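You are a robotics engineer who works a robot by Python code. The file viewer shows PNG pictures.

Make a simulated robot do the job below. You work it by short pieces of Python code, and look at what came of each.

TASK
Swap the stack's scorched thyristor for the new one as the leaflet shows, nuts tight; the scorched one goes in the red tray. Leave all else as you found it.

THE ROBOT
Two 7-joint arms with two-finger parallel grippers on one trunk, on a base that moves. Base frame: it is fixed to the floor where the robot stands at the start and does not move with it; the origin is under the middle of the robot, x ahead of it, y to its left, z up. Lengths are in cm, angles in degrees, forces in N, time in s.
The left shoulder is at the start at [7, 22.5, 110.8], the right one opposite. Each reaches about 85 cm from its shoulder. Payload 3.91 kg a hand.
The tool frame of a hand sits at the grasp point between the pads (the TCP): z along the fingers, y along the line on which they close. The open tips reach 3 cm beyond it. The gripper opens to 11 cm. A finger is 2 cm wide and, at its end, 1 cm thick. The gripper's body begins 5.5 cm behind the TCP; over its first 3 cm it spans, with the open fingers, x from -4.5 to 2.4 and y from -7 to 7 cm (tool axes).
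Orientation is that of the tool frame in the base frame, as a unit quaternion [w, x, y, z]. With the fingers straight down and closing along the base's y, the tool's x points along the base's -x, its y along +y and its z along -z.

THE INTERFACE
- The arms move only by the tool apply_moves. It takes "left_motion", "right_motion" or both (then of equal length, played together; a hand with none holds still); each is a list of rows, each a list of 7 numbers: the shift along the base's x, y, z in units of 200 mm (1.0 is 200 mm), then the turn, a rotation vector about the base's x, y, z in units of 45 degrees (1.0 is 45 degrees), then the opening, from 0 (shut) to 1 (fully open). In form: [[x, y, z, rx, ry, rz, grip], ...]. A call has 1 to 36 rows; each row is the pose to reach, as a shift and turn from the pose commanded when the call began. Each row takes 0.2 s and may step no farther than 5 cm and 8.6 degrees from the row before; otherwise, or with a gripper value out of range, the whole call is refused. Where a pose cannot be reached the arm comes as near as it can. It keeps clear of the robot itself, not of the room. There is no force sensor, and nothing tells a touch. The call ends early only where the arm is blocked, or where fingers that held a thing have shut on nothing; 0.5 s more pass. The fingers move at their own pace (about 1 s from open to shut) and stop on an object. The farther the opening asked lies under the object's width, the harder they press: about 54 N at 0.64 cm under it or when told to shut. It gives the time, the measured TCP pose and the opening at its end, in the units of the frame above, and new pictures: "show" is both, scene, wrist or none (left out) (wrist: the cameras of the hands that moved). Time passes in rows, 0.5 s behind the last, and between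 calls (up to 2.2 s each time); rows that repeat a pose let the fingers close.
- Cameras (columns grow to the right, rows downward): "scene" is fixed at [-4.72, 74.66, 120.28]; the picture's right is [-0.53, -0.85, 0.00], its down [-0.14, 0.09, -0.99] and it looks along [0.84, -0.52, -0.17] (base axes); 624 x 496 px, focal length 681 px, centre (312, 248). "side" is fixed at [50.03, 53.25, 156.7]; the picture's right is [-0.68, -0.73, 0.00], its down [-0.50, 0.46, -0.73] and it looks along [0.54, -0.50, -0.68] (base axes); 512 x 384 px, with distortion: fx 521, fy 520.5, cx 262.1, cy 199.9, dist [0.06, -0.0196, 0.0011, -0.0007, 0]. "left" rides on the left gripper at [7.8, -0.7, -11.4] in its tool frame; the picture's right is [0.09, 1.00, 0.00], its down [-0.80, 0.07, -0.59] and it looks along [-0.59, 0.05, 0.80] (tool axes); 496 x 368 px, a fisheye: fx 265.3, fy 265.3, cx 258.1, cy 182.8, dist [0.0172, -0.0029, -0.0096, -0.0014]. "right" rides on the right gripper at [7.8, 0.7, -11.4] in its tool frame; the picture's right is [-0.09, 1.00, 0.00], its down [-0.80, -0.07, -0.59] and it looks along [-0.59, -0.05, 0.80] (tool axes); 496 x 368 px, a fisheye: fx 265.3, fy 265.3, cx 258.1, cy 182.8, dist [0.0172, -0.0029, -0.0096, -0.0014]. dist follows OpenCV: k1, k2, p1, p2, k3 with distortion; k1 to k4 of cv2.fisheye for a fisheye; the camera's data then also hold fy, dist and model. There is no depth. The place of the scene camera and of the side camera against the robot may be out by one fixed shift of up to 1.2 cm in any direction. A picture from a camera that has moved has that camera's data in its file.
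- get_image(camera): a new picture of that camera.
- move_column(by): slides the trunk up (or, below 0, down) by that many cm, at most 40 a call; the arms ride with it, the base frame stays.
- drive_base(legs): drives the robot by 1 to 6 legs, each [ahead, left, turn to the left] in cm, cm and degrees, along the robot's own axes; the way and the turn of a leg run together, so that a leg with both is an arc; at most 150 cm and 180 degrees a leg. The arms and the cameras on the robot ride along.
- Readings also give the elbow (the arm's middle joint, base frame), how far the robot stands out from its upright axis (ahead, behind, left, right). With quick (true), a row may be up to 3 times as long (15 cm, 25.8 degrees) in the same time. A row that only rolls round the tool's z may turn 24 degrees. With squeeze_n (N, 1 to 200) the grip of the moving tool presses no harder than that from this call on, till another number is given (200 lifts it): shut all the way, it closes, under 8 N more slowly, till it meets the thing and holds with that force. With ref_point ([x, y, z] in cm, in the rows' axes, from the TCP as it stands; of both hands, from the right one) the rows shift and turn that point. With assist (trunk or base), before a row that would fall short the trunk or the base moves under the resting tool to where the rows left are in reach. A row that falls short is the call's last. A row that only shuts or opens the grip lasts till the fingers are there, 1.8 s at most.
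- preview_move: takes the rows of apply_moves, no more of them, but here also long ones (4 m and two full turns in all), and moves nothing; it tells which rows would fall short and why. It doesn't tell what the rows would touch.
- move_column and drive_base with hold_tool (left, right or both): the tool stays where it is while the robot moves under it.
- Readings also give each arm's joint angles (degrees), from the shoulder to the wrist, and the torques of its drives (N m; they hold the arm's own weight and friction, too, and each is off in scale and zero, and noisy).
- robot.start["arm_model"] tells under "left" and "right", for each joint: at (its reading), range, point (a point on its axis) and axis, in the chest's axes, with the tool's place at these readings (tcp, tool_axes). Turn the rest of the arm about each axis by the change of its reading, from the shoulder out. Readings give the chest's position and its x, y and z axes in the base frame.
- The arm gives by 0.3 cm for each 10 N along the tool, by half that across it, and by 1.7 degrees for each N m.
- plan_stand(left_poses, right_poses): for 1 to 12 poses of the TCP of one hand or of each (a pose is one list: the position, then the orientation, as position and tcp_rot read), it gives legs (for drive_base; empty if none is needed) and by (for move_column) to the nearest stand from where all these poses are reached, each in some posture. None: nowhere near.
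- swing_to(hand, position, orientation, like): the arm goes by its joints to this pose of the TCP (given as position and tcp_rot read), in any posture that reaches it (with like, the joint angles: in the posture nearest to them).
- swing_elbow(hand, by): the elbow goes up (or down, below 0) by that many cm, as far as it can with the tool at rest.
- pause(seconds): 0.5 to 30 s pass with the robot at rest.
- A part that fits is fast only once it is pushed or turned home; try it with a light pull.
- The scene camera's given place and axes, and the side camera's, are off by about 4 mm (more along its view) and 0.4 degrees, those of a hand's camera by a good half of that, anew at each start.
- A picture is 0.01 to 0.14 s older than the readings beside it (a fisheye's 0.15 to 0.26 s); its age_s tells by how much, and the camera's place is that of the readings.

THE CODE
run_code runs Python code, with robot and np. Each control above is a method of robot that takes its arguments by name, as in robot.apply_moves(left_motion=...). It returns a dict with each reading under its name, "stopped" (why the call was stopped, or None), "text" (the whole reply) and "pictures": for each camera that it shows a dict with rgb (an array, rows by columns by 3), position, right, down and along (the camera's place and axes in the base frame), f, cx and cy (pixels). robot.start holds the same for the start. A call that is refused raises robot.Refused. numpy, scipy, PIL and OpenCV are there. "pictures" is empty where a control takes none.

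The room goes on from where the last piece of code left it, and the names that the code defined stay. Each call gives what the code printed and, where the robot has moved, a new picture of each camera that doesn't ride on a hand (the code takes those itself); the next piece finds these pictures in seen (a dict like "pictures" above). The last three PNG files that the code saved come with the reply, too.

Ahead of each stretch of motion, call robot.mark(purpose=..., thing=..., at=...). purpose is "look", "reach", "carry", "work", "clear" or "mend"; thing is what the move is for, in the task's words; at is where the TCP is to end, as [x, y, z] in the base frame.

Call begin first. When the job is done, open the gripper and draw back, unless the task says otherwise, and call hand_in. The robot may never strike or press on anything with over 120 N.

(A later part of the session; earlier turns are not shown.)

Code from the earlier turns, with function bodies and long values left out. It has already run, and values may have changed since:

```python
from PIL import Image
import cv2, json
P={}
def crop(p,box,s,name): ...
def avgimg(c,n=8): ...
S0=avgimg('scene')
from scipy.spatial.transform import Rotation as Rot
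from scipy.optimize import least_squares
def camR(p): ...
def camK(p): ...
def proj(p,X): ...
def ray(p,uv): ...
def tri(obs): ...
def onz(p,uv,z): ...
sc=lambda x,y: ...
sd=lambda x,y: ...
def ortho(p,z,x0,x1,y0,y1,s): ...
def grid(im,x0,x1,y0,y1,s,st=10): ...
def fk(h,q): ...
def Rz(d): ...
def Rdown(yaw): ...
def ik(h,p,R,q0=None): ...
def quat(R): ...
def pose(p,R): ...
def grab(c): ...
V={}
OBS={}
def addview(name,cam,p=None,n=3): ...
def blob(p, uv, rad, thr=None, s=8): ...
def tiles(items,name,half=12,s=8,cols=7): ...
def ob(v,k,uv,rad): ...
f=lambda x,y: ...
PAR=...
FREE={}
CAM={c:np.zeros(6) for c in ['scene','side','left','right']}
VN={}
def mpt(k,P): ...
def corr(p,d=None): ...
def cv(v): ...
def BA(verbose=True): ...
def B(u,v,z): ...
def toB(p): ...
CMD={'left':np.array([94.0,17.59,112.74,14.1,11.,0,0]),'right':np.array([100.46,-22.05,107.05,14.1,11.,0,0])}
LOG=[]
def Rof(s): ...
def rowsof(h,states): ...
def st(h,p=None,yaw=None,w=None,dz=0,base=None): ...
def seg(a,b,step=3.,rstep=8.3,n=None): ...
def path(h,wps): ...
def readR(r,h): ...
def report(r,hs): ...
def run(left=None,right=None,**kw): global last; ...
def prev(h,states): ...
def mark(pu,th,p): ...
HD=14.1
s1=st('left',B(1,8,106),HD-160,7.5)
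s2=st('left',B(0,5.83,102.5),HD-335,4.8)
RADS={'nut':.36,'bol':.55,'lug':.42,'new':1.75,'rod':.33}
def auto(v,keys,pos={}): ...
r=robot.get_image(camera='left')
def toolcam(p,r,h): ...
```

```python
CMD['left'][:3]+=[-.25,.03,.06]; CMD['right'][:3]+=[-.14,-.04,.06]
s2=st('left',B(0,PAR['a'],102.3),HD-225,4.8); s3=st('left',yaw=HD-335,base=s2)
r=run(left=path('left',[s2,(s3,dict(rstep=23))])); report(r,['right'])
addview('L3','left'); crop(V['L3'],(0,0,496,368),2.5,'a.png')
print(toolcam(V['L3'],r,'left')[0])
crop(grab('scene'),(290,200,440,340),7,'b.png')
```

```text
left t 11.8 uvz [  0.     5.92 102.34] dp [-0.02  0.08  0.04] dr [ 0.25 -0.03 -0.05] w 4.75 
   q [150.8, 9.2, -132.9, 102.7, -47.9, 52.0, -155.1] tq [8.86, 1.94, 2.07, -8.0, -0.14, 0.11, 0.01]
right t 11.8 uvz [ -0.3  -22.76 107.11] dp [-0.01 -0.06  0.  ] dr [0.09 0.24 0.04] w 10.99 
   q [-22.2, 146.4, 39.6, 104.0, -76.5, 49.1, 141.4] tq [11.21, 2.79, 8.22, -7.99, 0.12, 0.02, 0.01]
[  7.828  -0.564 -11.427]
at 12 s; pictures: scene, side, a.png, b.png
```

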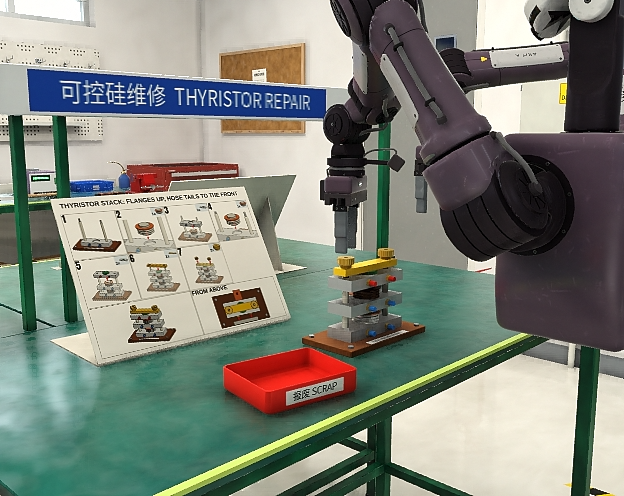

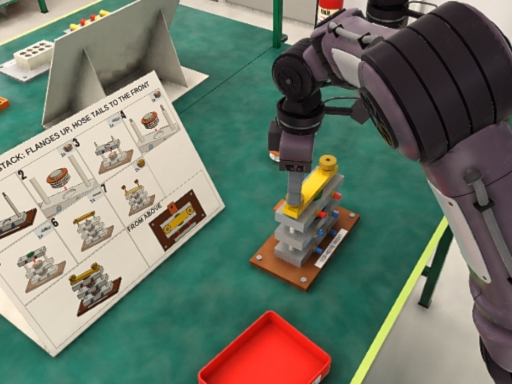

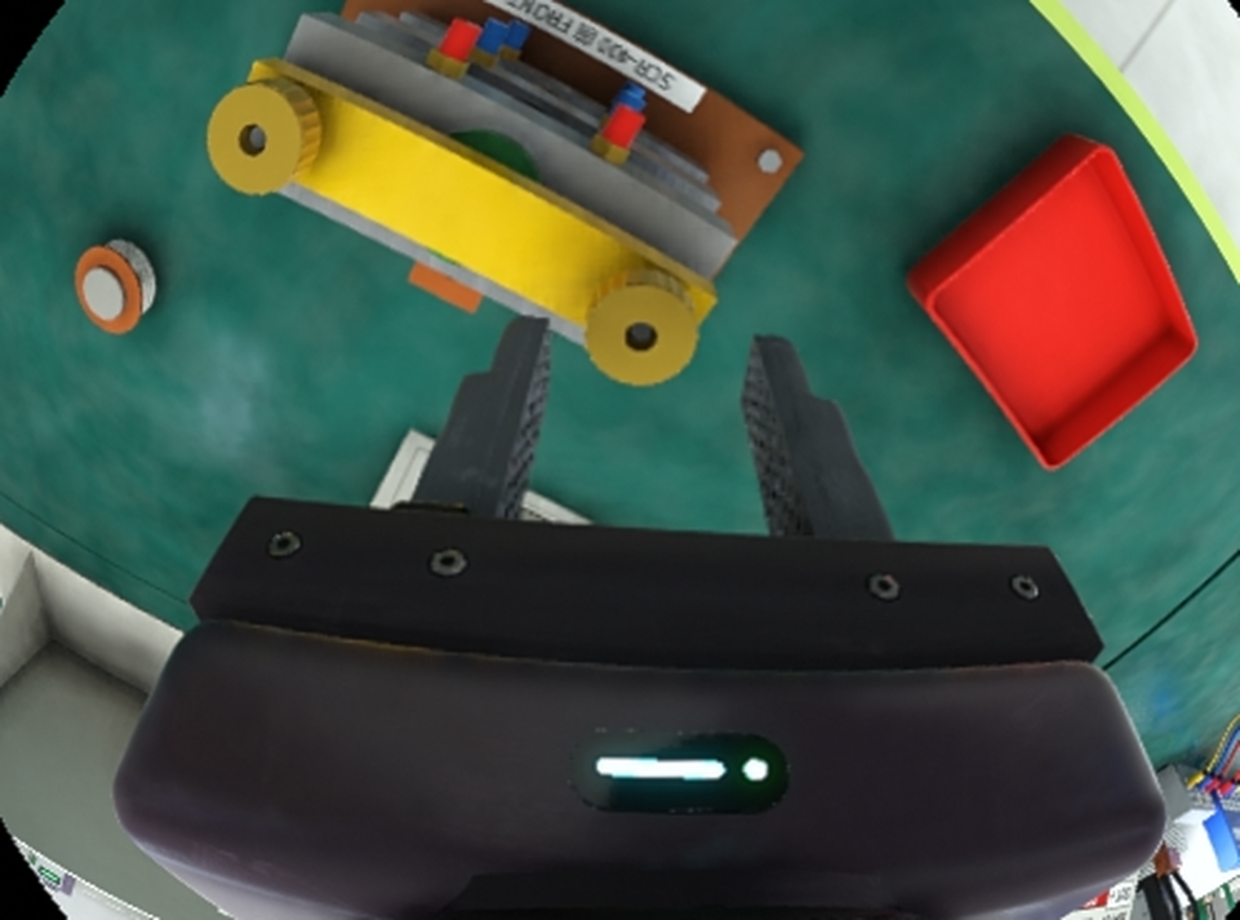

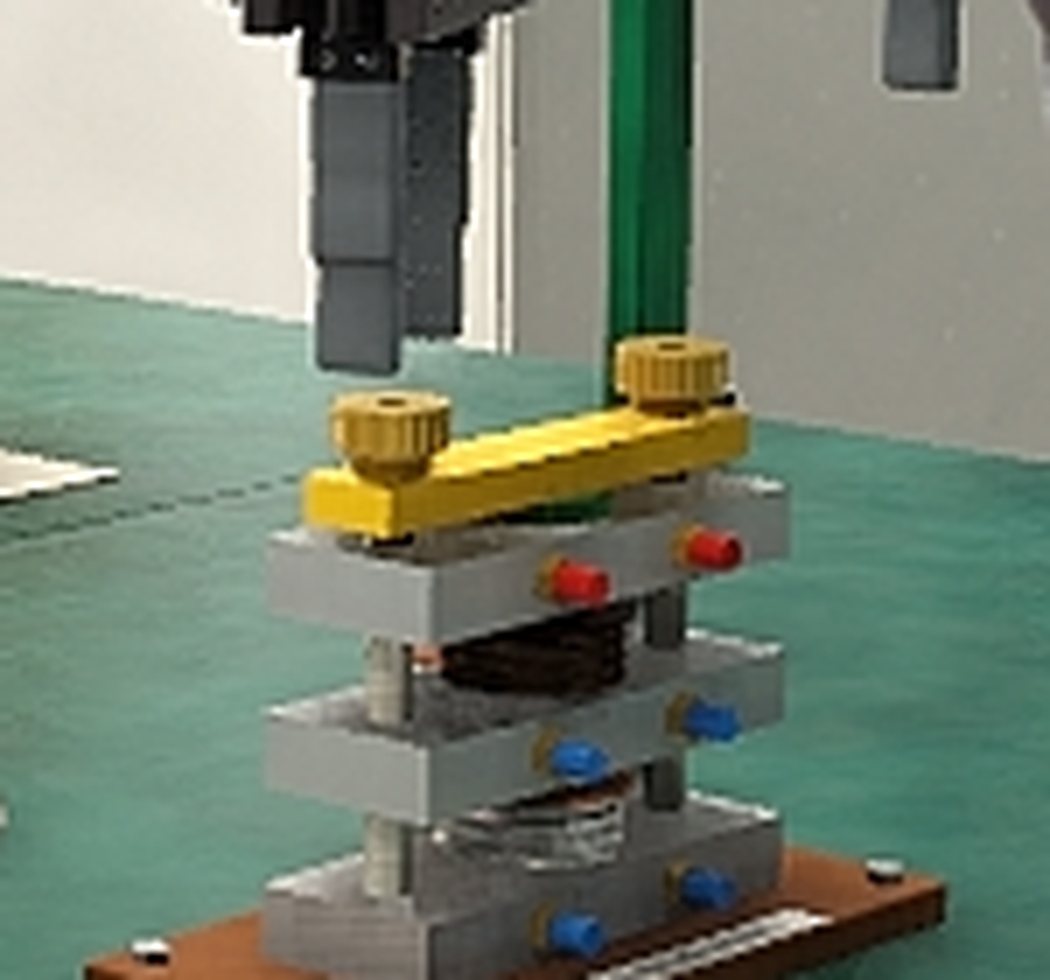

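```python
MOUNT={'left':np.array([7.8,-.7,-11.43]),'right':np.array([7.8,.7,-11.43])}
def fuse(v,r,cmd=None):
    p=V[v];h=p['cam']; R=readR(r,h); p.setdefault('raw',p['position'].copy())
    c=[p['raw'],np.array(r[h+'_position'])+R@MOUNT[h]]; w=[1,1.5]
    if cmd is not None: c.append(cmd[:3]+R@MOUNT[h]); w.append(1.5)
    p['position']=np.average(c,0,w); p['Rt']=R; p['tcp']=p['position']-R@MOUNT[h]; p['cmd']=CMD[h].copy() if cmd is None else cmd.copy()
def hv(name,h,free=True,show='a.png'):
    addview(name,h); fuse(name,last,CMD[h] if free else None)
    if show: crop(V[name],(0,0,496,230),3,show)
c=LOG[0][0]['left'].copy(); c[:3]+=[-.25,.03,.06]
fuse('L2',LOG[0][1],c); fuse('L3',last,CMD['left']); fuse('R2',last,CMD['right'])
auto('L3',['nutL','nutR','boltFL']); ob('L3','new',f(104,293),0); ob('R2','new',OBS['R1']['new']+[0,-1.1],0)
for k,uv in {'baseFL':(803,155),'topFR':(300,14),'topFL':(738,242),'barFL':(717,300),'barFR':(249,68)}.items(): ob('L3',k,f(*uv),0)
del OBS['L3']['barFR']
tiles([(V[v],uv,v+k) for v in ['L3'] for k,uv in OBS[v].items()],'a.png',cols=8,half=12)
BA()
def circ(c,r,n=60): t=np.linspace(0,2*np.pi,n); return np.array(c)+np.stack([r*np.cos(t),r*np.sin(t),0*t],1)
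def rect(u,v,z,du=0,dv=0): 
    c=[B(du+a*u,dv+b*v,z) for a,b in[(1,1),(1,-1),(-1,-1),(-1,1),(1,1)]]
    return np.vstack([np.linspace(c[i],c[i+1],12) for i in range(4)])
def over(p,box,s,curves,name=None):
    im=np.array(Image.fromarray(p['rgb']).crop(box).resize((int((box[2]-box[0])*s),int((box[3]-box[1])*s)),Image.LANCZOS))
    cols=[(255,0,255),(0,255,255),(255,0,0),(0,0,255),(0,255,0),(255,255,255)]
    for i,c in enumerate(curves):
        uv=((proj(p,c)-box[:2])*s-.5)*16; cv2.polylines(im,[uv.round().astype(np.int32)],False,cols[i%6],1,cv2.LINE_AA,4)
    if name: Image.fromarray(im).save(name)
    return im
a=PAR['a'];zn=PAR['zn']
cs=[circ(B(0,a,zn),1.5),circ(B(0,a,zn-1.2),1.5),circ(B(0,a,zn-2),1.0),circ(B(0,-a,zn),1.5),circ(B(0,-a,zn-1.2),1.5),rect(PAR['ru'],PAR['rv'],PAR['zbar']),rect(PAR['ru'],PAR['rv'],PAR['zbar']-1.2)]+[rect(PAR['tu'],PAR['tv'],PAR['ztop']-d) for d in(0,2,4.6,6.6)]
over(cv('S0'),(320,240,415,345),10,cs,'b.png'); _=over(cv('L3'),(70,0,320,170),5,cs[:8],'c.png')
```

```text
S0 rms 0.23 {} 
D0 rms 0.30 {'barFL': [-0.9, -0.3]} 
L1 rms 0.37 {'topFL': [1.2, 0.4]} [ 0.027 -0.023 -0.021 -0.047  0.032 -0.221]
R1 rms 0.26 {} [ 0.007 -0.011 -0.015 -0.024 -0.004 -0.004]
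L2 rms 0.33 {'topFL': [0.0, 1.0], 'barBL': [0.9, 0.3]} [ 0.009 -0.004  0.016  0.008  0.228 -0.092]
R2 rms 0.11 {} [-0.002  0.006  0.007  0.02  -0.011  0.003]
L3 rms 0.38 {'baseFL': [1.0, -0.6]} [-0.041  0.027  0.007  0.023 -0.617  1.347]
cx=95.00(0.04) cy=-0.00(0.05) th=13.92(0.14) a=5.82(0.02) zn=97.88(0.17) bu=4.73(0.02) bv=9.76(0.03) zb=83.28(0.20) pu=5.96(0.03) pv=11.02(0.05) zp=82.76(0.20) tu=2.79(0.02) tv=7.55(0.03) ztop=94.17(0.18) tdu=-0.01(0.02) tdv=-0.02(0.02) tth=0.01(0.14) ru=1.39(0.03) rv=7.58(0.04) zbar=95.93(0.18)
new [117.478 -14.975  84.43 ] [0.127 0.112 0.212]
lug [100.261   1.277  88.008] [0.062 0.088 0.254]
scene [-0.037  0.309  0.076  0.099 -0.275 -0.017] [0.392 0.397 0.437 0.18  0.183 0.128]
side [-0.387  0.009  0.098 -0.04   0.029 -0.014] [0.244 0.245 0.304 0.135 0.15  0.148]
left [-0.059 -0.01   0.06  -0.067 -0.117 -0.055] [0.043 0.099 0.127 0.1   0.129 0.141]
right [ 0.135 -0.119 -0.235 -0.015 -0.066 -0.003] [0.136 0.118 0.139 0.118 0.152 0.145]
at 12 s; pictures: a.png, b.png, c.png
```

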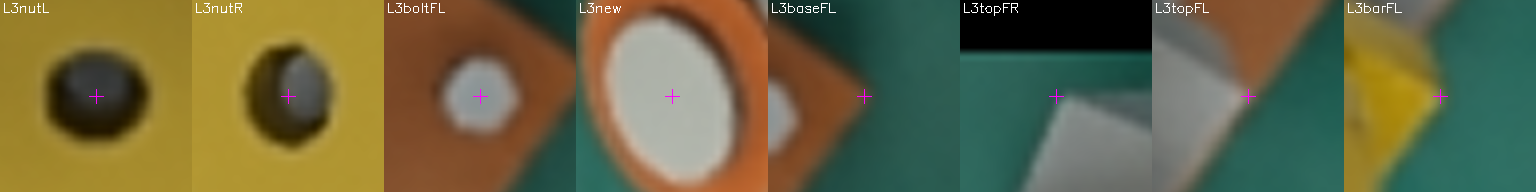

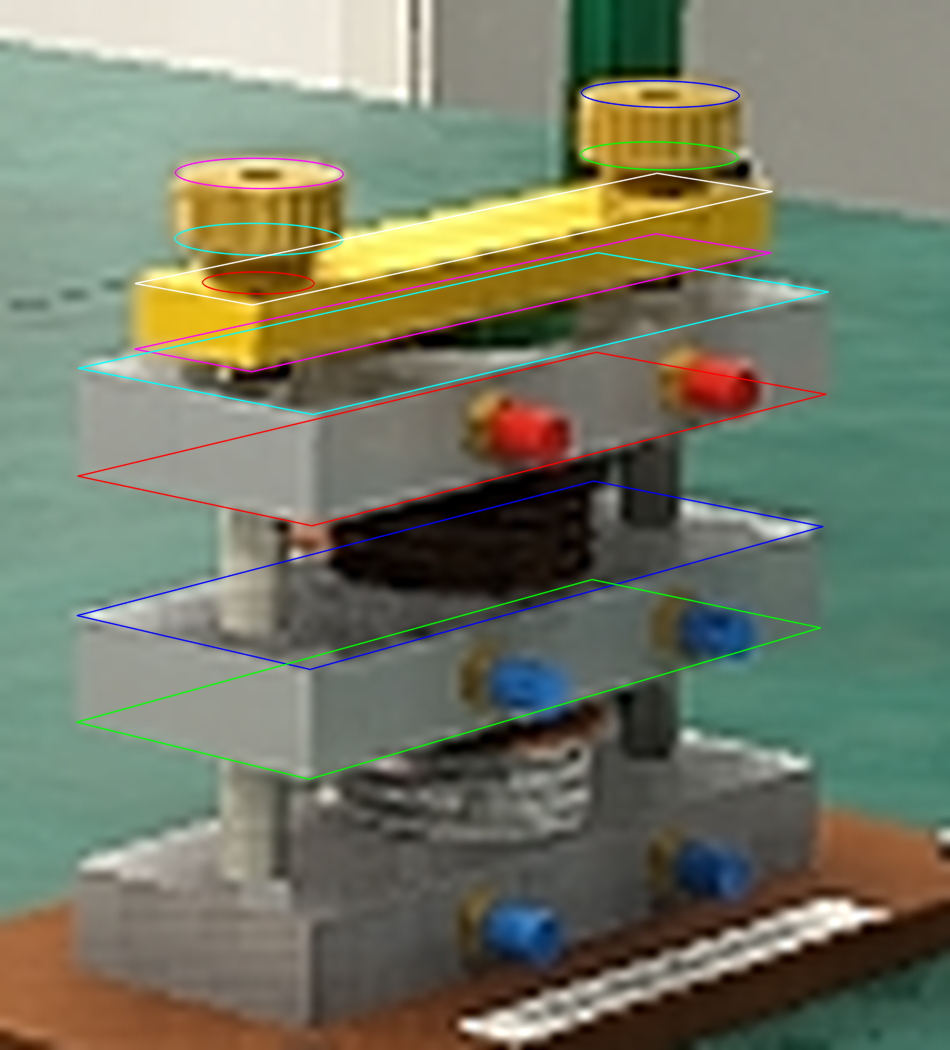

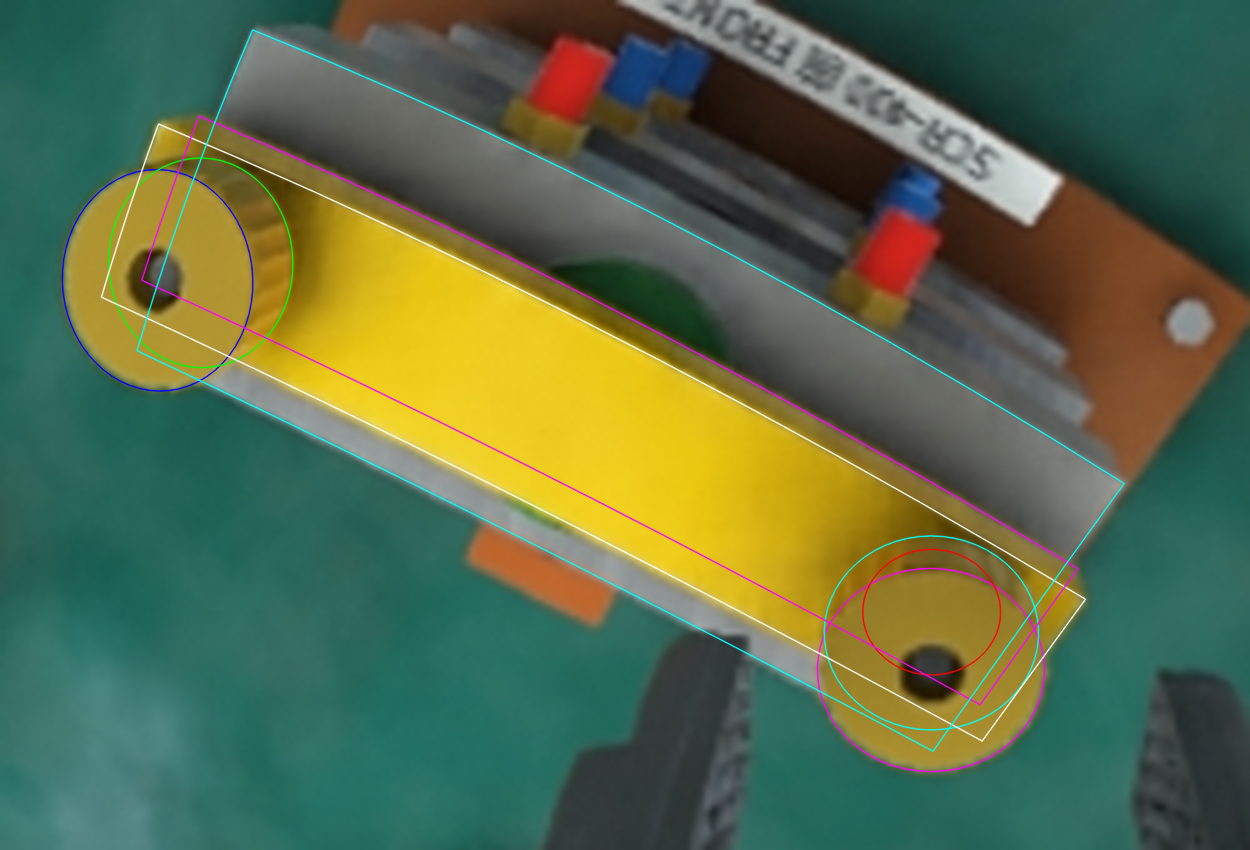

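```python
import inspect
LAG={'L2':1.0,'L3':3.0}
def vprior(v,d):
    # split off a turn about the tool's z, which a stale picture shows
    h=V[v]['cam']; Rc=camR(P[h])@Rdown(0); az=Rc@np.array([0,0,1.]); 
    ph=d[3:]@az; t=-np.radians(ph)*Rc@np.cross([0,0,1.],MOUNT[h])
    return np.r_[(d[:3]-t)/(.09 if v in('L1','R1') else .05),(d[3:]-ph*az)/.1,ph/LAG.get(v,.12)]
def BA(verbose=True):
    cnt={}
    for v in OBS:
        for k in OBS[v]:
            if mpt(k,PAR) is None: cnt.setdefault(k,[]).append(v)
    fk_=[k for k in cnt if len(cnt[k])>1]
    for k in fk_:
        if k not in FREE: FREE[k]=tri([(cv(v),OBS[v][k]) for v in cnt[k]])[0]
    pk=list(PAR); ck=list(CAM); vk=[v for v in OBS if V[v]['cam'] in('left','right') and OBS[v]]
    x0=np.r_[[PAR[k] for k in pk],np.ravel([FREE[k] for k in fk_]),np.ravel([CAM[c] for c in ck]),np.ravel([VN.get(v,np.zeros(6)) for v in vk])]
    def un(x):
        i=len(pk);Q=dict(zip(pk,x[:i]));F=dict(zip(fk_,x[i:i+3*len(fk_)].reshape(-1,3)));i+=3*len(fk_)
        Cc=dict(zip(ck,x[i:i+24].reshape(-1,6)));i+=24
        return Q,F,Cc,dict(zip(vk,x[i:].reshape(-1,6)))
    def res(x,show=False):
        Q,F,Cc,Vn=un(x); r=[]; cache=dict(F)
        for v in OBS:
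            ks=[]
            for k in OBS[v]:
                if k not in cache: cache[k]=mpt(k,Q)
                if cache[k] is not None: ks.append(k)
            if not ks: continue
            e=proj(corr(V[v],Cc[V[v]['cam']]+Vn.get(v,0)),[cache[k] for k in ks])-np.array([OBS[v][k] for k in ks])
            w=np.array([.6 if k[:3] in('bas','top','bar') else .3 for k in ks]); r.append((e/w[:,None]).ravel())
            if show: print(v,'rms %.2f'%np.sqrt((e**2).mean()),{k:ee.round(1).tolist() for k,ee in zip(ks,e) if np.abs(ee).max()>.8},Vn.get(v,''))
        for c in ck: r.append(Cc[c]/([.6]*3+[.4]*3 if c in('scene','side') else [.2]*3+[.25]*3))
        for v in vk: r.append(vprior(v,Vn[v]))
        r.append([Q['tdu']/.1,Q['tdv']/.1,Q['tth']/.7]); r.append((x[:len(pk)]-x0[:len(pk)])*.01)
        return np.concatenate(r)
    s=least_squares(res,x0,loss='soft_l1',f_scale=2.,max_nfev=15); Q,F,Cc,Vn=un(s.x); PAR.update(Q);FREE.update(F);CAM.update(Cc);VN.update(Vn)
    sg=np.sqrt(np.diag(np.linalg.pinv(s.jac.T@s.jac))); Ps,Fs,Cs,_=un(sg)
    if verbose:
        res(s.x,True); print(' '.join('%s=%.2f(%.2f)'%(k,Q[k],Ps[k]) for k in pk))
        for k in F: print(k,F[k],Fs[k],toB(F[k]))
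        for c in ck: print(c,Cc[c],Cs[c])
BA()
def toolview(v):
    # the view with its camera placed in the tool frame
    p=dict(V[v]);h=p['cam']; p['position']=MOUNT[h].copy(); p['right'],p['down'],p['along']=RCT[h]; return corr(p)
RCT={'left':np.array([[.0878,.9961,0],[-.8014,.0706,-.594],[-.5917,.0522,.8045]]),'right':np.array([[-.0878,.9961,0],[-.8014,-.0706,-.594],[-.5917,-.0522,.8045]])}
def intool(v,X):
    a=cv(v);b=toolview(v); return ((np.array(X)-a['position'])@camR(a).T)@camR(b)+b['position']
print('nut in tool',intool('L3',mpt('nutL',PAR)), 'cmd',toB(CMD['left'][:3]))
def fing(w):
    return [np.array([[1,s*w/2,0],[1,s*w/2,3],[-1,s*w/2,3],[-1,s*w/2,0]]) for s in(1,-1)]+[np.array([[1,s*w/2,3],[1,s*(w/2+1),3]]) for s in(1,-1)]
_=over(toolview('L3'),(170,100,350,210),7,fing(4.75),'a.png')
```

```text
S0 rms 0.23 {} 
D0 rms 0.29 {'barFL': [-0.9, -0.3]} 
L1 rms 0.33 {'topFL': [1.0, 0.5]} [ 0.017 -0.03  -0.024 -0.017 -0.063 -0.071]
R1 rms 0.24 {} [ 0.009 -0.028 -0.042 -0.007  0.001  0.004]
L2 rms 0.33 {'topFL': [0.0, 1.1], 'barBL': [0.8, 0.3]} [ 0.013 -0.009  0.011 -0.011  0.072 -0.013]
R2 rms 0.09 {} [-0.006  0.006  0.004  0.006 -0.03   0.021]
L3 rms 0.29 {} [-0.262  0.017 -0.     0.019 -1.068  1.51 ]
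cx=95.06(0.05) cy=-0.05(0.05) th=14.06(0.15) a=5.83(0.02) zn=97.84(0.16) bu=4.74(0.02) bv=9.77(0.04) zb=83.22(0.20) pu=5.97(0.03) pv=11.05(0.05) zp=82.70(0.20) tu=2.79(0.02) tv=7.56(0.03) ztop=94.12(0.17) tdu=-0.01(0.02) tdv=-0.02(0.02) tth=0.02(0.14) ru=1.40(0.03) rv=7.59(0.04) zbar=95.88(0.17)
new [117.592 -14.98   84.389] [0.129 0.111 0.21 ] [ 18.232 -19.953  84.389]
lug [100.325   1.239  87.967] [0.063 0.087 0.252] [ 5.421 -0.026 87.967]
scene [ 0.083  0.346 -0.003  0.097 -0.221  0.013] [0.393 0.398 0.445 0.18  0.183 0.128]
side [-0.271  0.012  0.019 -0.045  0.11   0.077] [0.247 0.244 0.311 0.133 0.152 0.151]
left [ 0.01  -0.025  0.047 -0.049  0.042 -0.064] [0.047 0.098 0.124 0.093 0.117 0.14 ]
right [ 0.028 -0.041 -0.152 -0.01  -0.147  0.103] [0.134 0.119 0.136 0.11  0.15  0.146]
nut in tool [ 0.057 -0.135  4.485] cmd [ -0.      5.888 102.3  ]
at 12 s; pictures: a.png
```

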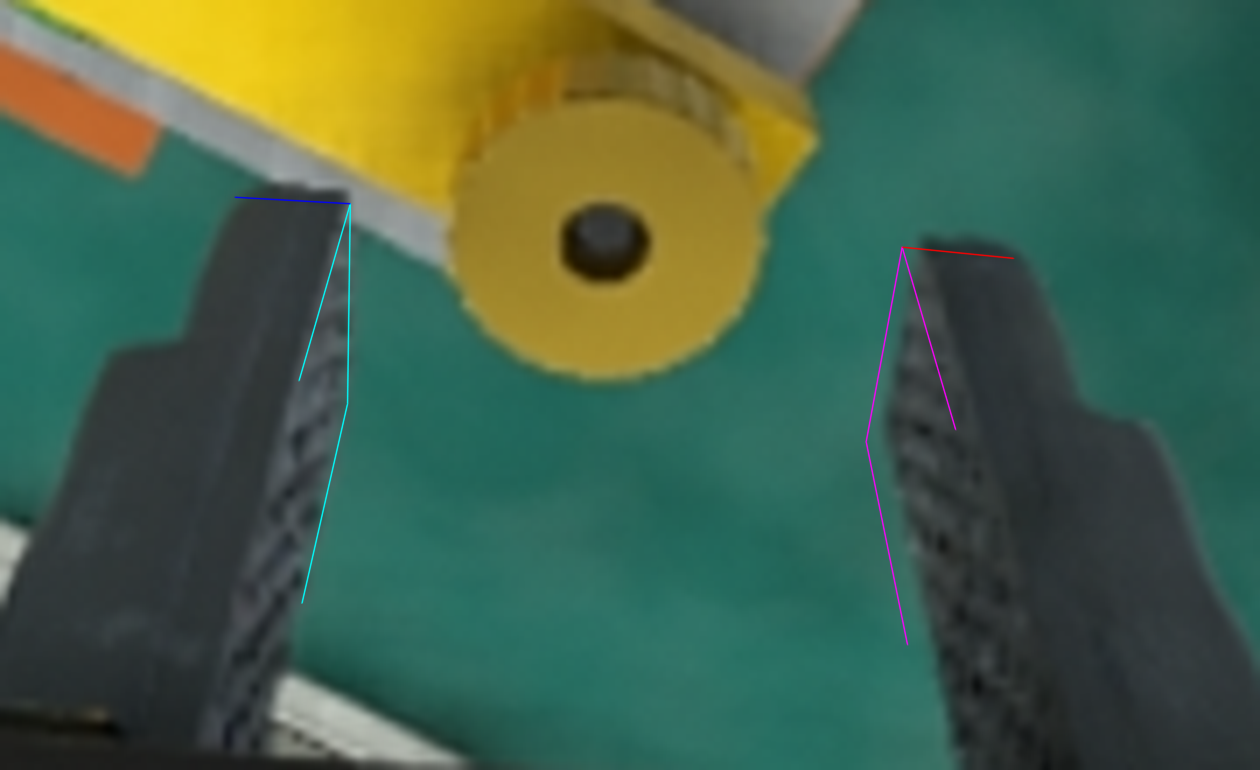

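```python
pL=CMD['left'][:3]+Rof(CMD['left'])@[.04,-.15,0]; pL[2]=99.45; print(toB(pL))
s=st('left',pL,HD-345); g=st('left',w=2.0,base=s)
r=run(left=path('left',[(s,dict(n=4)),(s,dict(n=1)),(g,dict(n=1))]))
hv('L4','left',False)
crop(grab('scene'),(290,200,440,340),7,'b.png')
```

```text
[ 0.027  5.736 99.45 ]
left t 13.7 uvz [-0.19  5.81 99.28] dp [-0.23  0.02 -0.17] dr [0.11 0.03 0.19] w 2.78 
   q [148.7, 8.6, -134.4, 104.8, -44.0, 48.1, -161.8] tq [10.13, 2.07, 2.1, -7.09, 0.01, 0.05, -0.04]
at 14 s; pictures: scene, side, a.png, b.png
```

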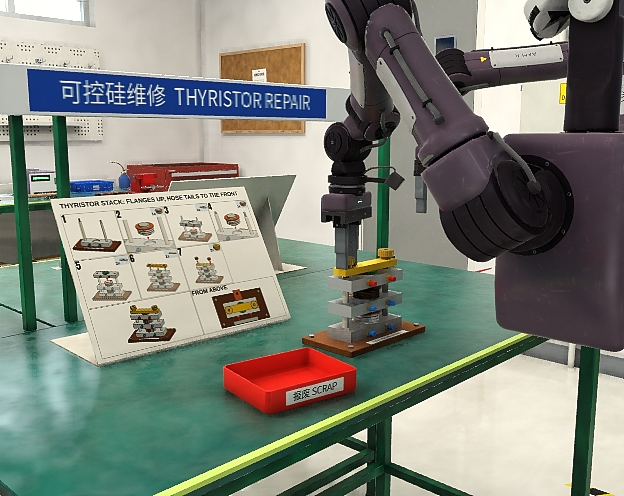

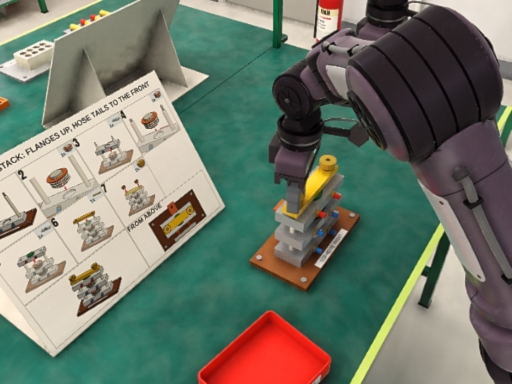

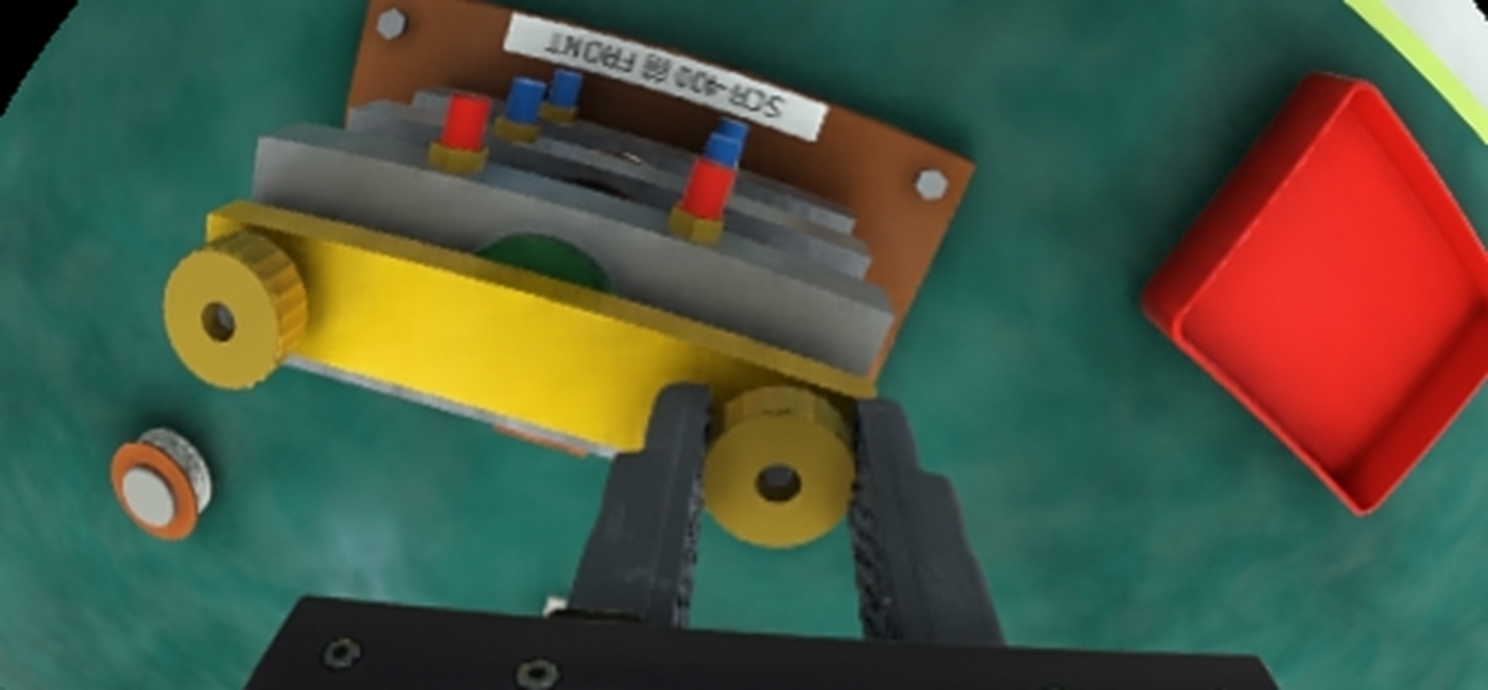

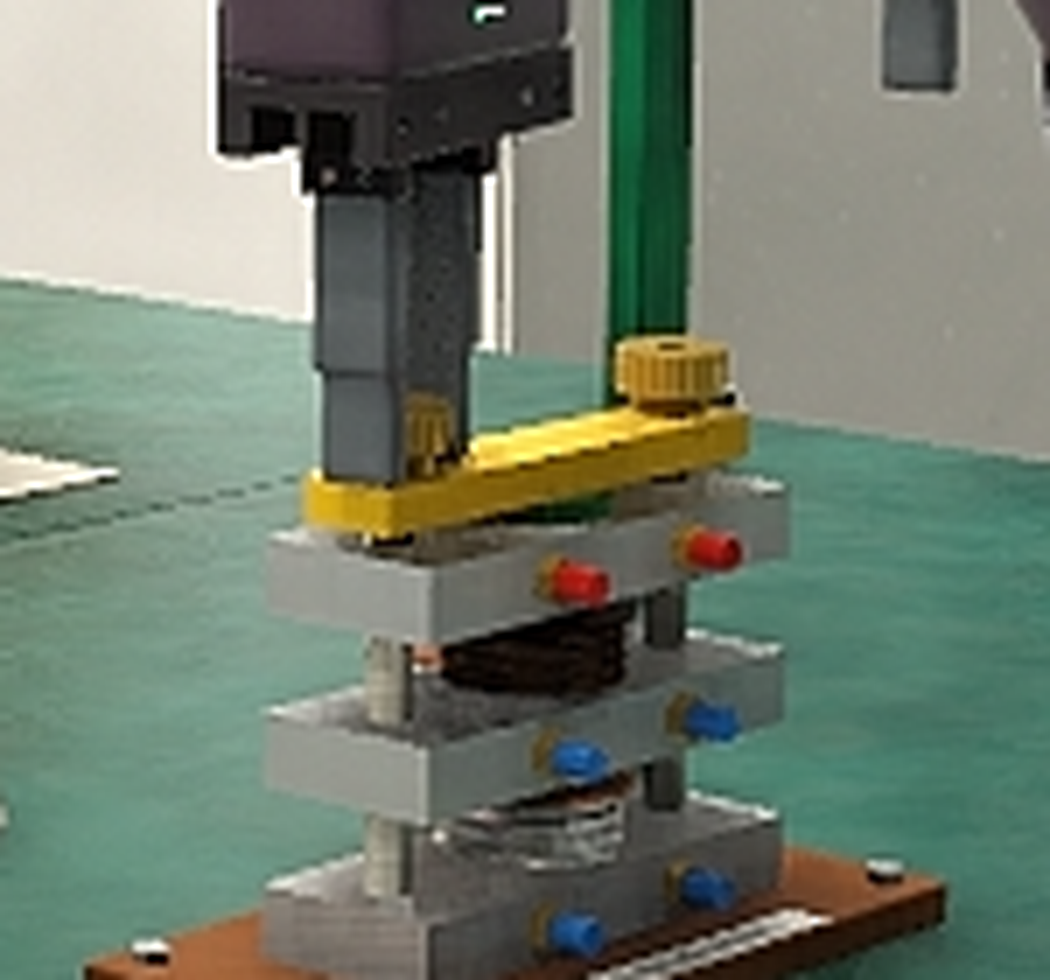

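```python
f3=lambda x,y:(x/3,y/3)
auto('L4',['nutL','nutR','boltFL','boltFR'],{'nutL':f3(778,483),'nutR':f3(219,319),'boltFL':f3(931,184),'boltFR':f3(391,23)}); ob('L4','new',f3(148,498),0)
BA(); print('nut in tool',intool('L4',mpt('nutL',PAR)))
def tcp_vis(v):
    a=cv(v);b=toolview(v); R=camR(a).T@camR(b); return a['position']-R@b['position'],R
for v in['L2','L3','L4']: print(v,toB(tcp_vis(v)[0]),toB(V[v]['cmd'][:3]))
```

```text
S0 rms 0.23 {} 
D0 rms 0.30 {'barFL': [-0.9, -0.3]} 
L1 rms 0.33 {'topFL': [1.0, 0.4]} [ 0.065 -0.052 -0.034 -0.007 -0.08  -0.046]
R1 rms 0.25 {} [ 0.011 -0.03  -0.042 -0.007  0.001  0.004]
L2 rms 0.33 {'topFL': [0.0, 1.1], 'barBL': [0.8, 0.3]} [ 0.005 -0.015  0.016 -0.001  0.058  0.04 ]
R2 rms 0.09 {} [-0.005  0.005  0.003  0.007 -0.032  0.022]
L3 rms 0.30 {} [-0.206 -0.006 -0.004  0.029 -1.11   1.555]
L4 rms 0.14 {} [-0.102  0.039  0.002 -0.035  0.013 -0.045]
cx=95.03(0.04) cy=-0.03(0.05) th=14.06(0.15) a=5.83(0.02) zn=97.84(0.16) bu=4.74(0.02) bv=9.77(0.03) zb=83.23(0.19) pu=5.97(0.03) pv=11.04(0.05) zp=82.70(0.20) tu=2.79(0.02) tv=7.56(0.03) ztop=94.12(0.17) tdu=-0.00(0.02) tdv=-0.02(0.02) tth=0.02(0.14) ru=1.39(0.03) rv=7.58(0.04) zbar=95.88(0.17)
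new [117.544 -14.946  84.419] [0.126 0.106 0.205] [ 18.221 -19.942  84.419]
lug [100.292   1.258  87.959] [0.061 0.086 0.249] [ 5.421 -0.032 87.959]
scene [ 0.073  0.353 -0.003  0.098 -0.225  0.012] [0.392 0.398 0.435 0.18  0.182 0.128]
side [-0.27   0.07   0.003 -0.064  0.107  0.071] [0.246 0.242 0.307 0.132 0.151 0.149]
left [-0.024  0.     0.055 -0.085  0.054 -0.131] [0.046 0.098 0.124 0.083 0.108 0.13 ]
right [ 0.051 -0.066 -0.165  0.001 -0.167  0.11 ] [0.13  0.118 0.136 0.109 0.149 0.144]
nut in tool [-0.133  0.039  1.445]
L2 [  0.858   8.114 106.041] [  0.923   8.033 106.06 ]
L3 [ -0.037   5.976 102.321] [  0.026   5.855 102.3  ]
L4 [-0.119  5.754 99.285] [ 0.053  5.703 99.45 ]
at 14 s; pictures: none, as the robot has not moved
```

```python
def roll(h,d,dz=0,rate=22,base=None,w=None,ease=(1,1)):
    a=(CMD[h] if base is None else base).copy()
    pre=[.35,.7] if ease[0] else []; post=[.6,.2] if ease[1] else []
    n=max(0,int(np.ceil(abs(d)/rate-sum(pre+post)))); wts=np.cumsum(pre+[1]*n+post); wts=wts/wts[-1]
    return [st(h,yaw=a[3]+d*t,dz=dz*t,base=a,w=w) for t in wts]
mark('work','left nut',CMD['left'])
try: r=run(left=roll('left',160,.2))
except robot.Refused as e:
    print(e); r=run(left=path('left',[(st('left',yaw=CMD['left'][3]+16,dz=.2),{})])+roll('left',144,base=st('left',yaw=CMD['left'][3]+16,dz=.2),ease=(0,1)))
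hv('L5','left',False); LAG['L5']=1.5
crop(grab('scene'),(290,200,440,340),7,'b.png')
```

```text
left t 16.0 uvz [ 0.11  5.83 99.37] dp [ 0.03  0.14 -0.28] dr [-0.21 -0.25  0.19] w 2.74 
   q [132.5, 17.4, -114.2, 100.4, -72.4, 37.4, -14.5] tq [11.41, 1.85, 5.61, -4.73, -0.82, 1.35, 0.02]
at 16 s; pictures: scene, side, a.png, b.png
```

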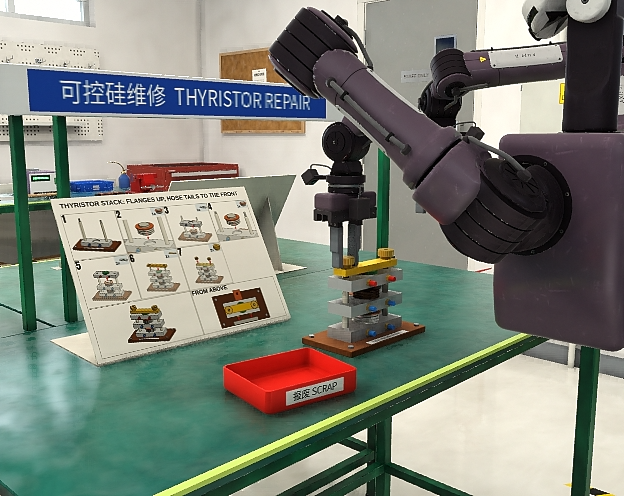

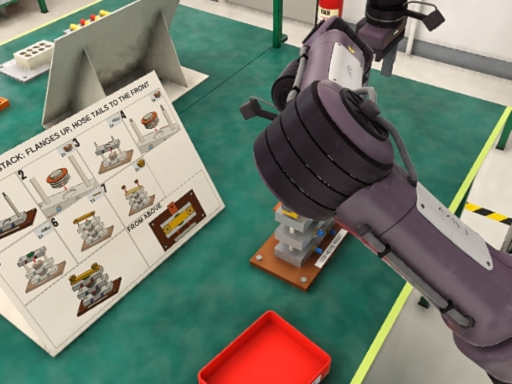

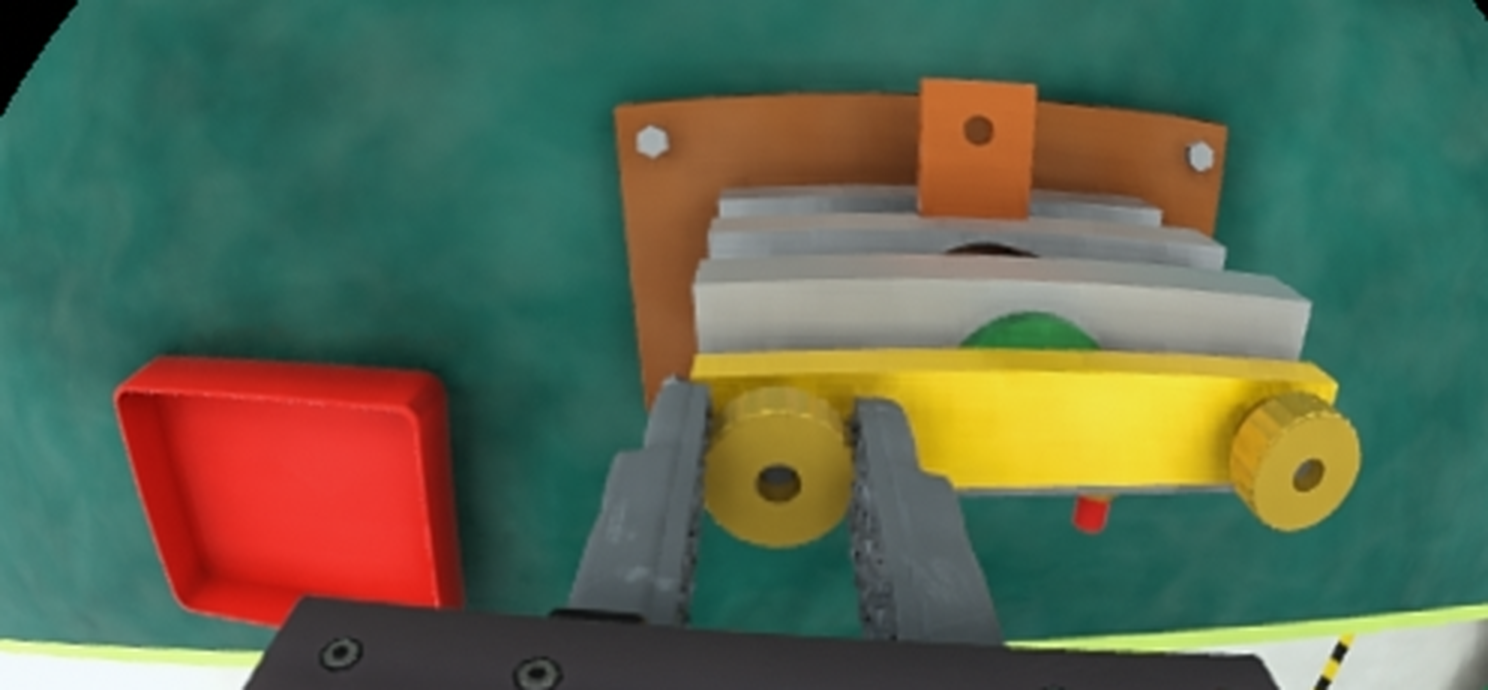

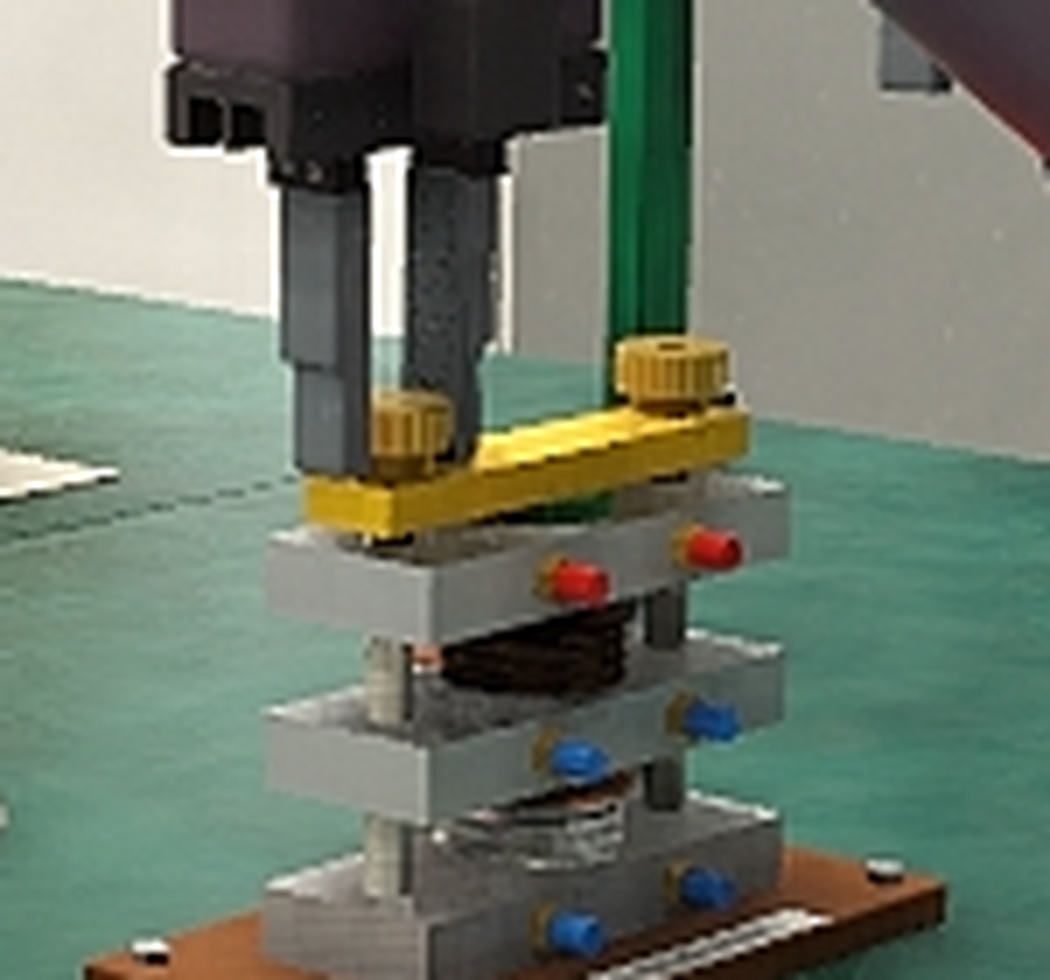

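```python
auto('L5',['nutR','boltBL','boltBR','lug'],{'nutR':f3(1308,475),'boltBL':f3(652,141),'boltBR':f3(1201,156),'lug':f3(978,130)})
for k,uv in {'baseBL':(614,108),'baseBR':(1229,127),'topBR':(1313,301),'topBL':(693,286)}.items(): ob('L5',k,f3(*uv),0)
BA(False); 
for v in['L4','L5']: print(v,toB(tcp_vis(v)[0]),toB(V[v]['cmd'][:3]))
print(blob(V['L5'],f3(778,483),10),OBS['L4']['nutL'])
SA=grab('scene')
r=run(left=roll('left',185,.05)); print(r['left joints allow a turn about the tool\'s z of'] if 0 else [l for l in r['text'].split('\n') if 'allow' in l])
hv('L6','left',False); LAG['L6']=1.5
SB=grab('scene')
Image.fromarray(np.hstack([over(p,(328,245,364,285),12,[]) for p in(S0,SA,SB)])).save('b.png')
```

```text
L4 [-0.1    5.762 99.296] [ 0.072  5.706 99.45 ]
L5 [ 0.101  5.847 99.333] [ 0.072  5.706 99.65 ]
[259.528 161.318] [259.492 161.2  ]
left t 18.6 uvz [-0.25  5.88 99.43] dp [-0.35  0.09 -0.27] dr [0.09 0.24 0.15] w 2.74 
   q [133.3, 16.8, -115.1, 100.4, -71.9, 38.6, 170.6] tq [12.84, 1.95, 5.9, -7.76, 0.38, -0.59, -0.08]
["left joints allow a turn about the tool's z of: [360.0, 0.0]"]
at 19 s; pictures: scene, side, a.png, b.png
```

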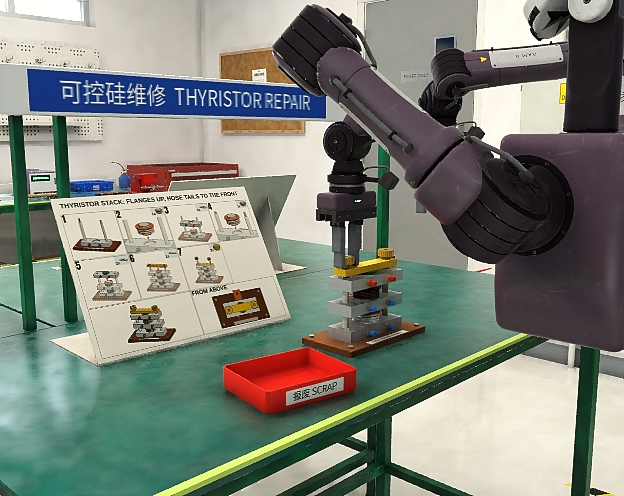

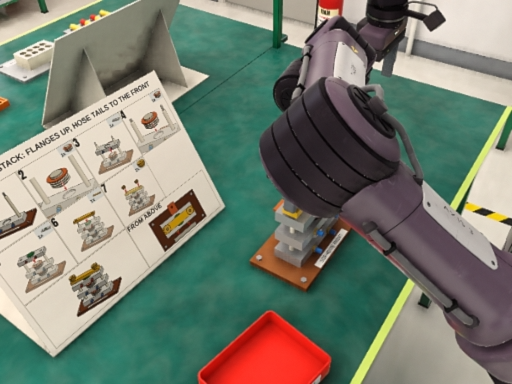

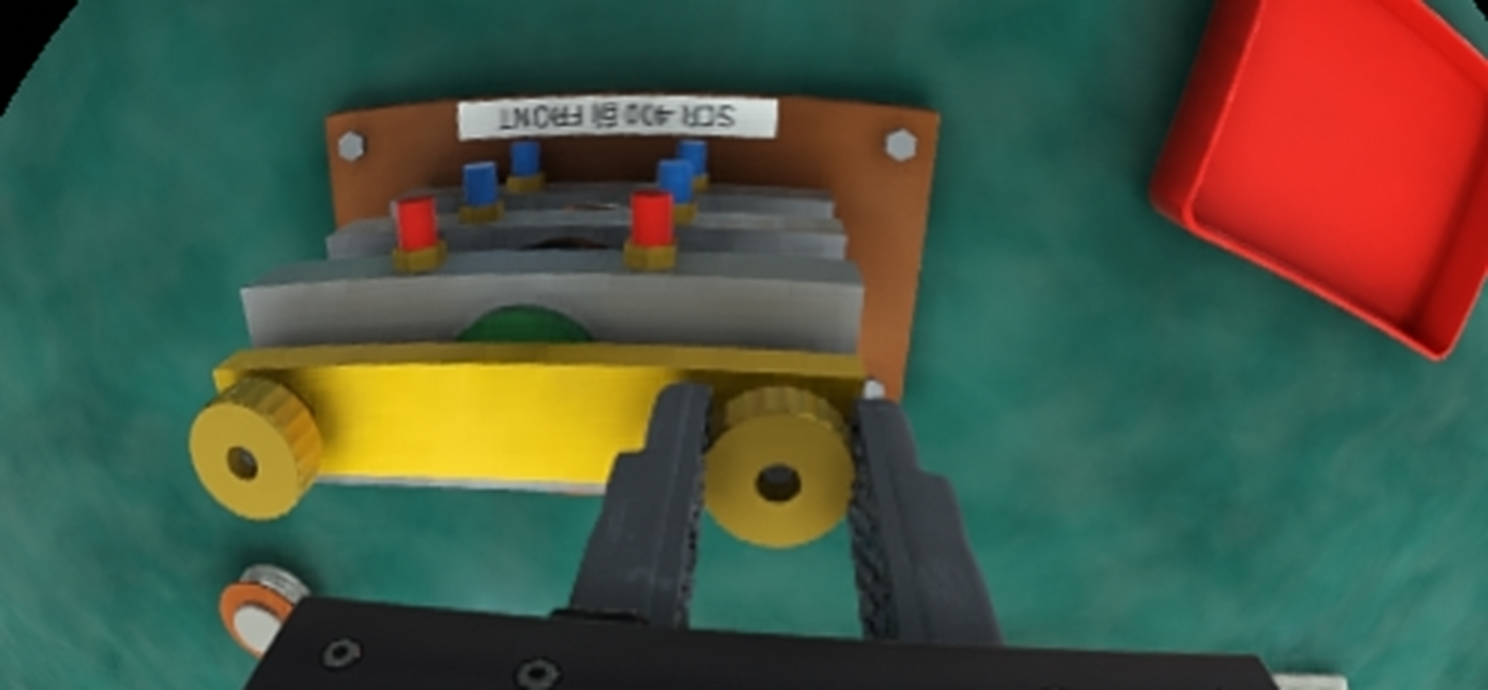

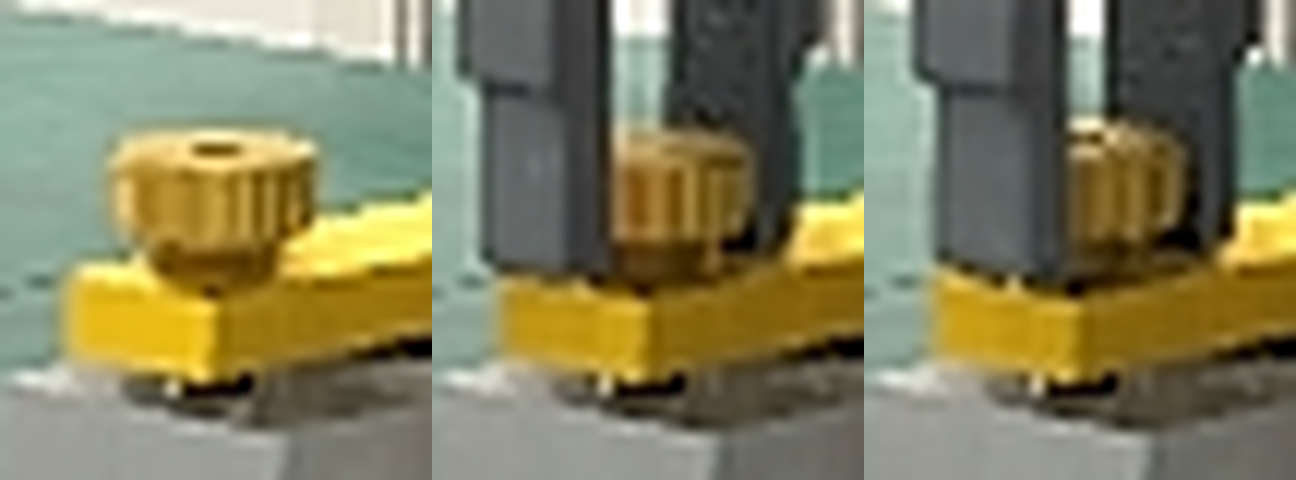

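```python
def locate(v,keys,show=None):
    # pose of one hand view from fixed marks
    for it in range(2):
        auto(v,keys); X=[mpt(k,PAR) if mpt(k,PAR) is not None else FREE[k] for k in keys]; U=np.array([OBS[v][k] for k in keys])
        s=least_squares(lambda d:np.r_[((proj(corr(V[v],CAM[V[v]['cam']]+d),X)-U)/.25).ravel(),vprior(v,d)*.6],np.zeros(6),loss='soft_l1',f_scale=2); VN[v]=s.x
    print(v,'res',(s.fun[:-7]*.25).round(1),'tcp vis',toB(tcp_vis(v)[0]).round(2),'cmd',toB(V[v]['cmd'][:3]).round(2),'rot',np.degrees(Rot.from_matrix(tcp_vis(v)[1]@Rof(V[v]['cmd']).T).as_rotvec()).round(2))
    if show: tiles([(V[v],OBS[v][k],k) for k in keys],show)
locate('L6',['nutR','boltFL','boltFR'])
def jac(h,q):
    p,R,pt=fk(h,q); J=np.zeros((6,7)); G=np.zeros((7,3))
    for i in range(7):
        d=np.array(q,float); d[i]+=.01; p2,R2,pt2=fk(h,d); e=np.radians(.01)
        J[:3,i]=(p2-p)/100/e; J[3:,i]=Rot.from_matrix(R2@R.T).as_rotvec()/e; G[i]=[(pt2[3,2]-pt[3,2])/100/e,(pt2[5,2]-pt[5,2])/100/e,(pt2[2,2]-pt[2,2])/100/e]
    return J,G
free=[('left',robot.start),('left',LOG[0][1]),('left',LOG[1][1]),('right',robot.start),('right',LOG[0][1])]
A=np.vstack([jac(h,r[h+'_joint angles'])[1] for h,r in free]); b=np.concatenate([r[h+'_joint torques'] for h,r in free]); GW=np.linalg.lstsq(A,b,rcond=None)[0]; print(GW,(A@GW-b).reshape(-1,7).round(2))
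def force(r,h):
    J,G=jac(h,r[h+'_joint angles']); w=1/np.array([.5,.5,.4,.4,.1,.1,.1]); t=np.array(r[h+'_joint torques'])-G@GW
    return np.linalg.lstsq(J.T*w[:,None],t*w,rcond=None)[0]
for c,r in LOG: print(force(r,'left').round(1))
```

```text
L6 res [-0.   0.  -0.1  0.1  0.1 -0. ] tcp vis [-0.13  5.8  99.44] cmd [ 0.07  5.71 99.7 ] rot [ 0.07  0.17 -1.41]
[-90.844  29.556 315.21 ] [[ 1.56  0.51  1.47 -0.18  0.04  0.    0.1 ]
 [ 1.08  0.51  1.32 -0.81  0.05 -0.04  0.12]
 [ 1.71  1.33  1.42 -0.1   0.13 -0.11 -0.01]
 [-1.68 -0.66 -3.38  0.74 -0.02 -0.05 -0.01]
 [-1.57 -0.51 -3.39  0.67  0.   -0.04 -0.04]]
[ 1.7  0.7 -2.9  0.1  0.4 -0.1]
[ 6.5 -2.5 -3.2  1.1  1.3  0. ]
[ 1.8 -0.2 -3.   0.2  0.4 -0.1]
[-3.   0.5  3.4  0.6  0.9  0. ]
[ 6.5 -3.8  3.3  0.9  0.7 -0.1]
at 19 s; pictures: none, as the robot has not moved
```

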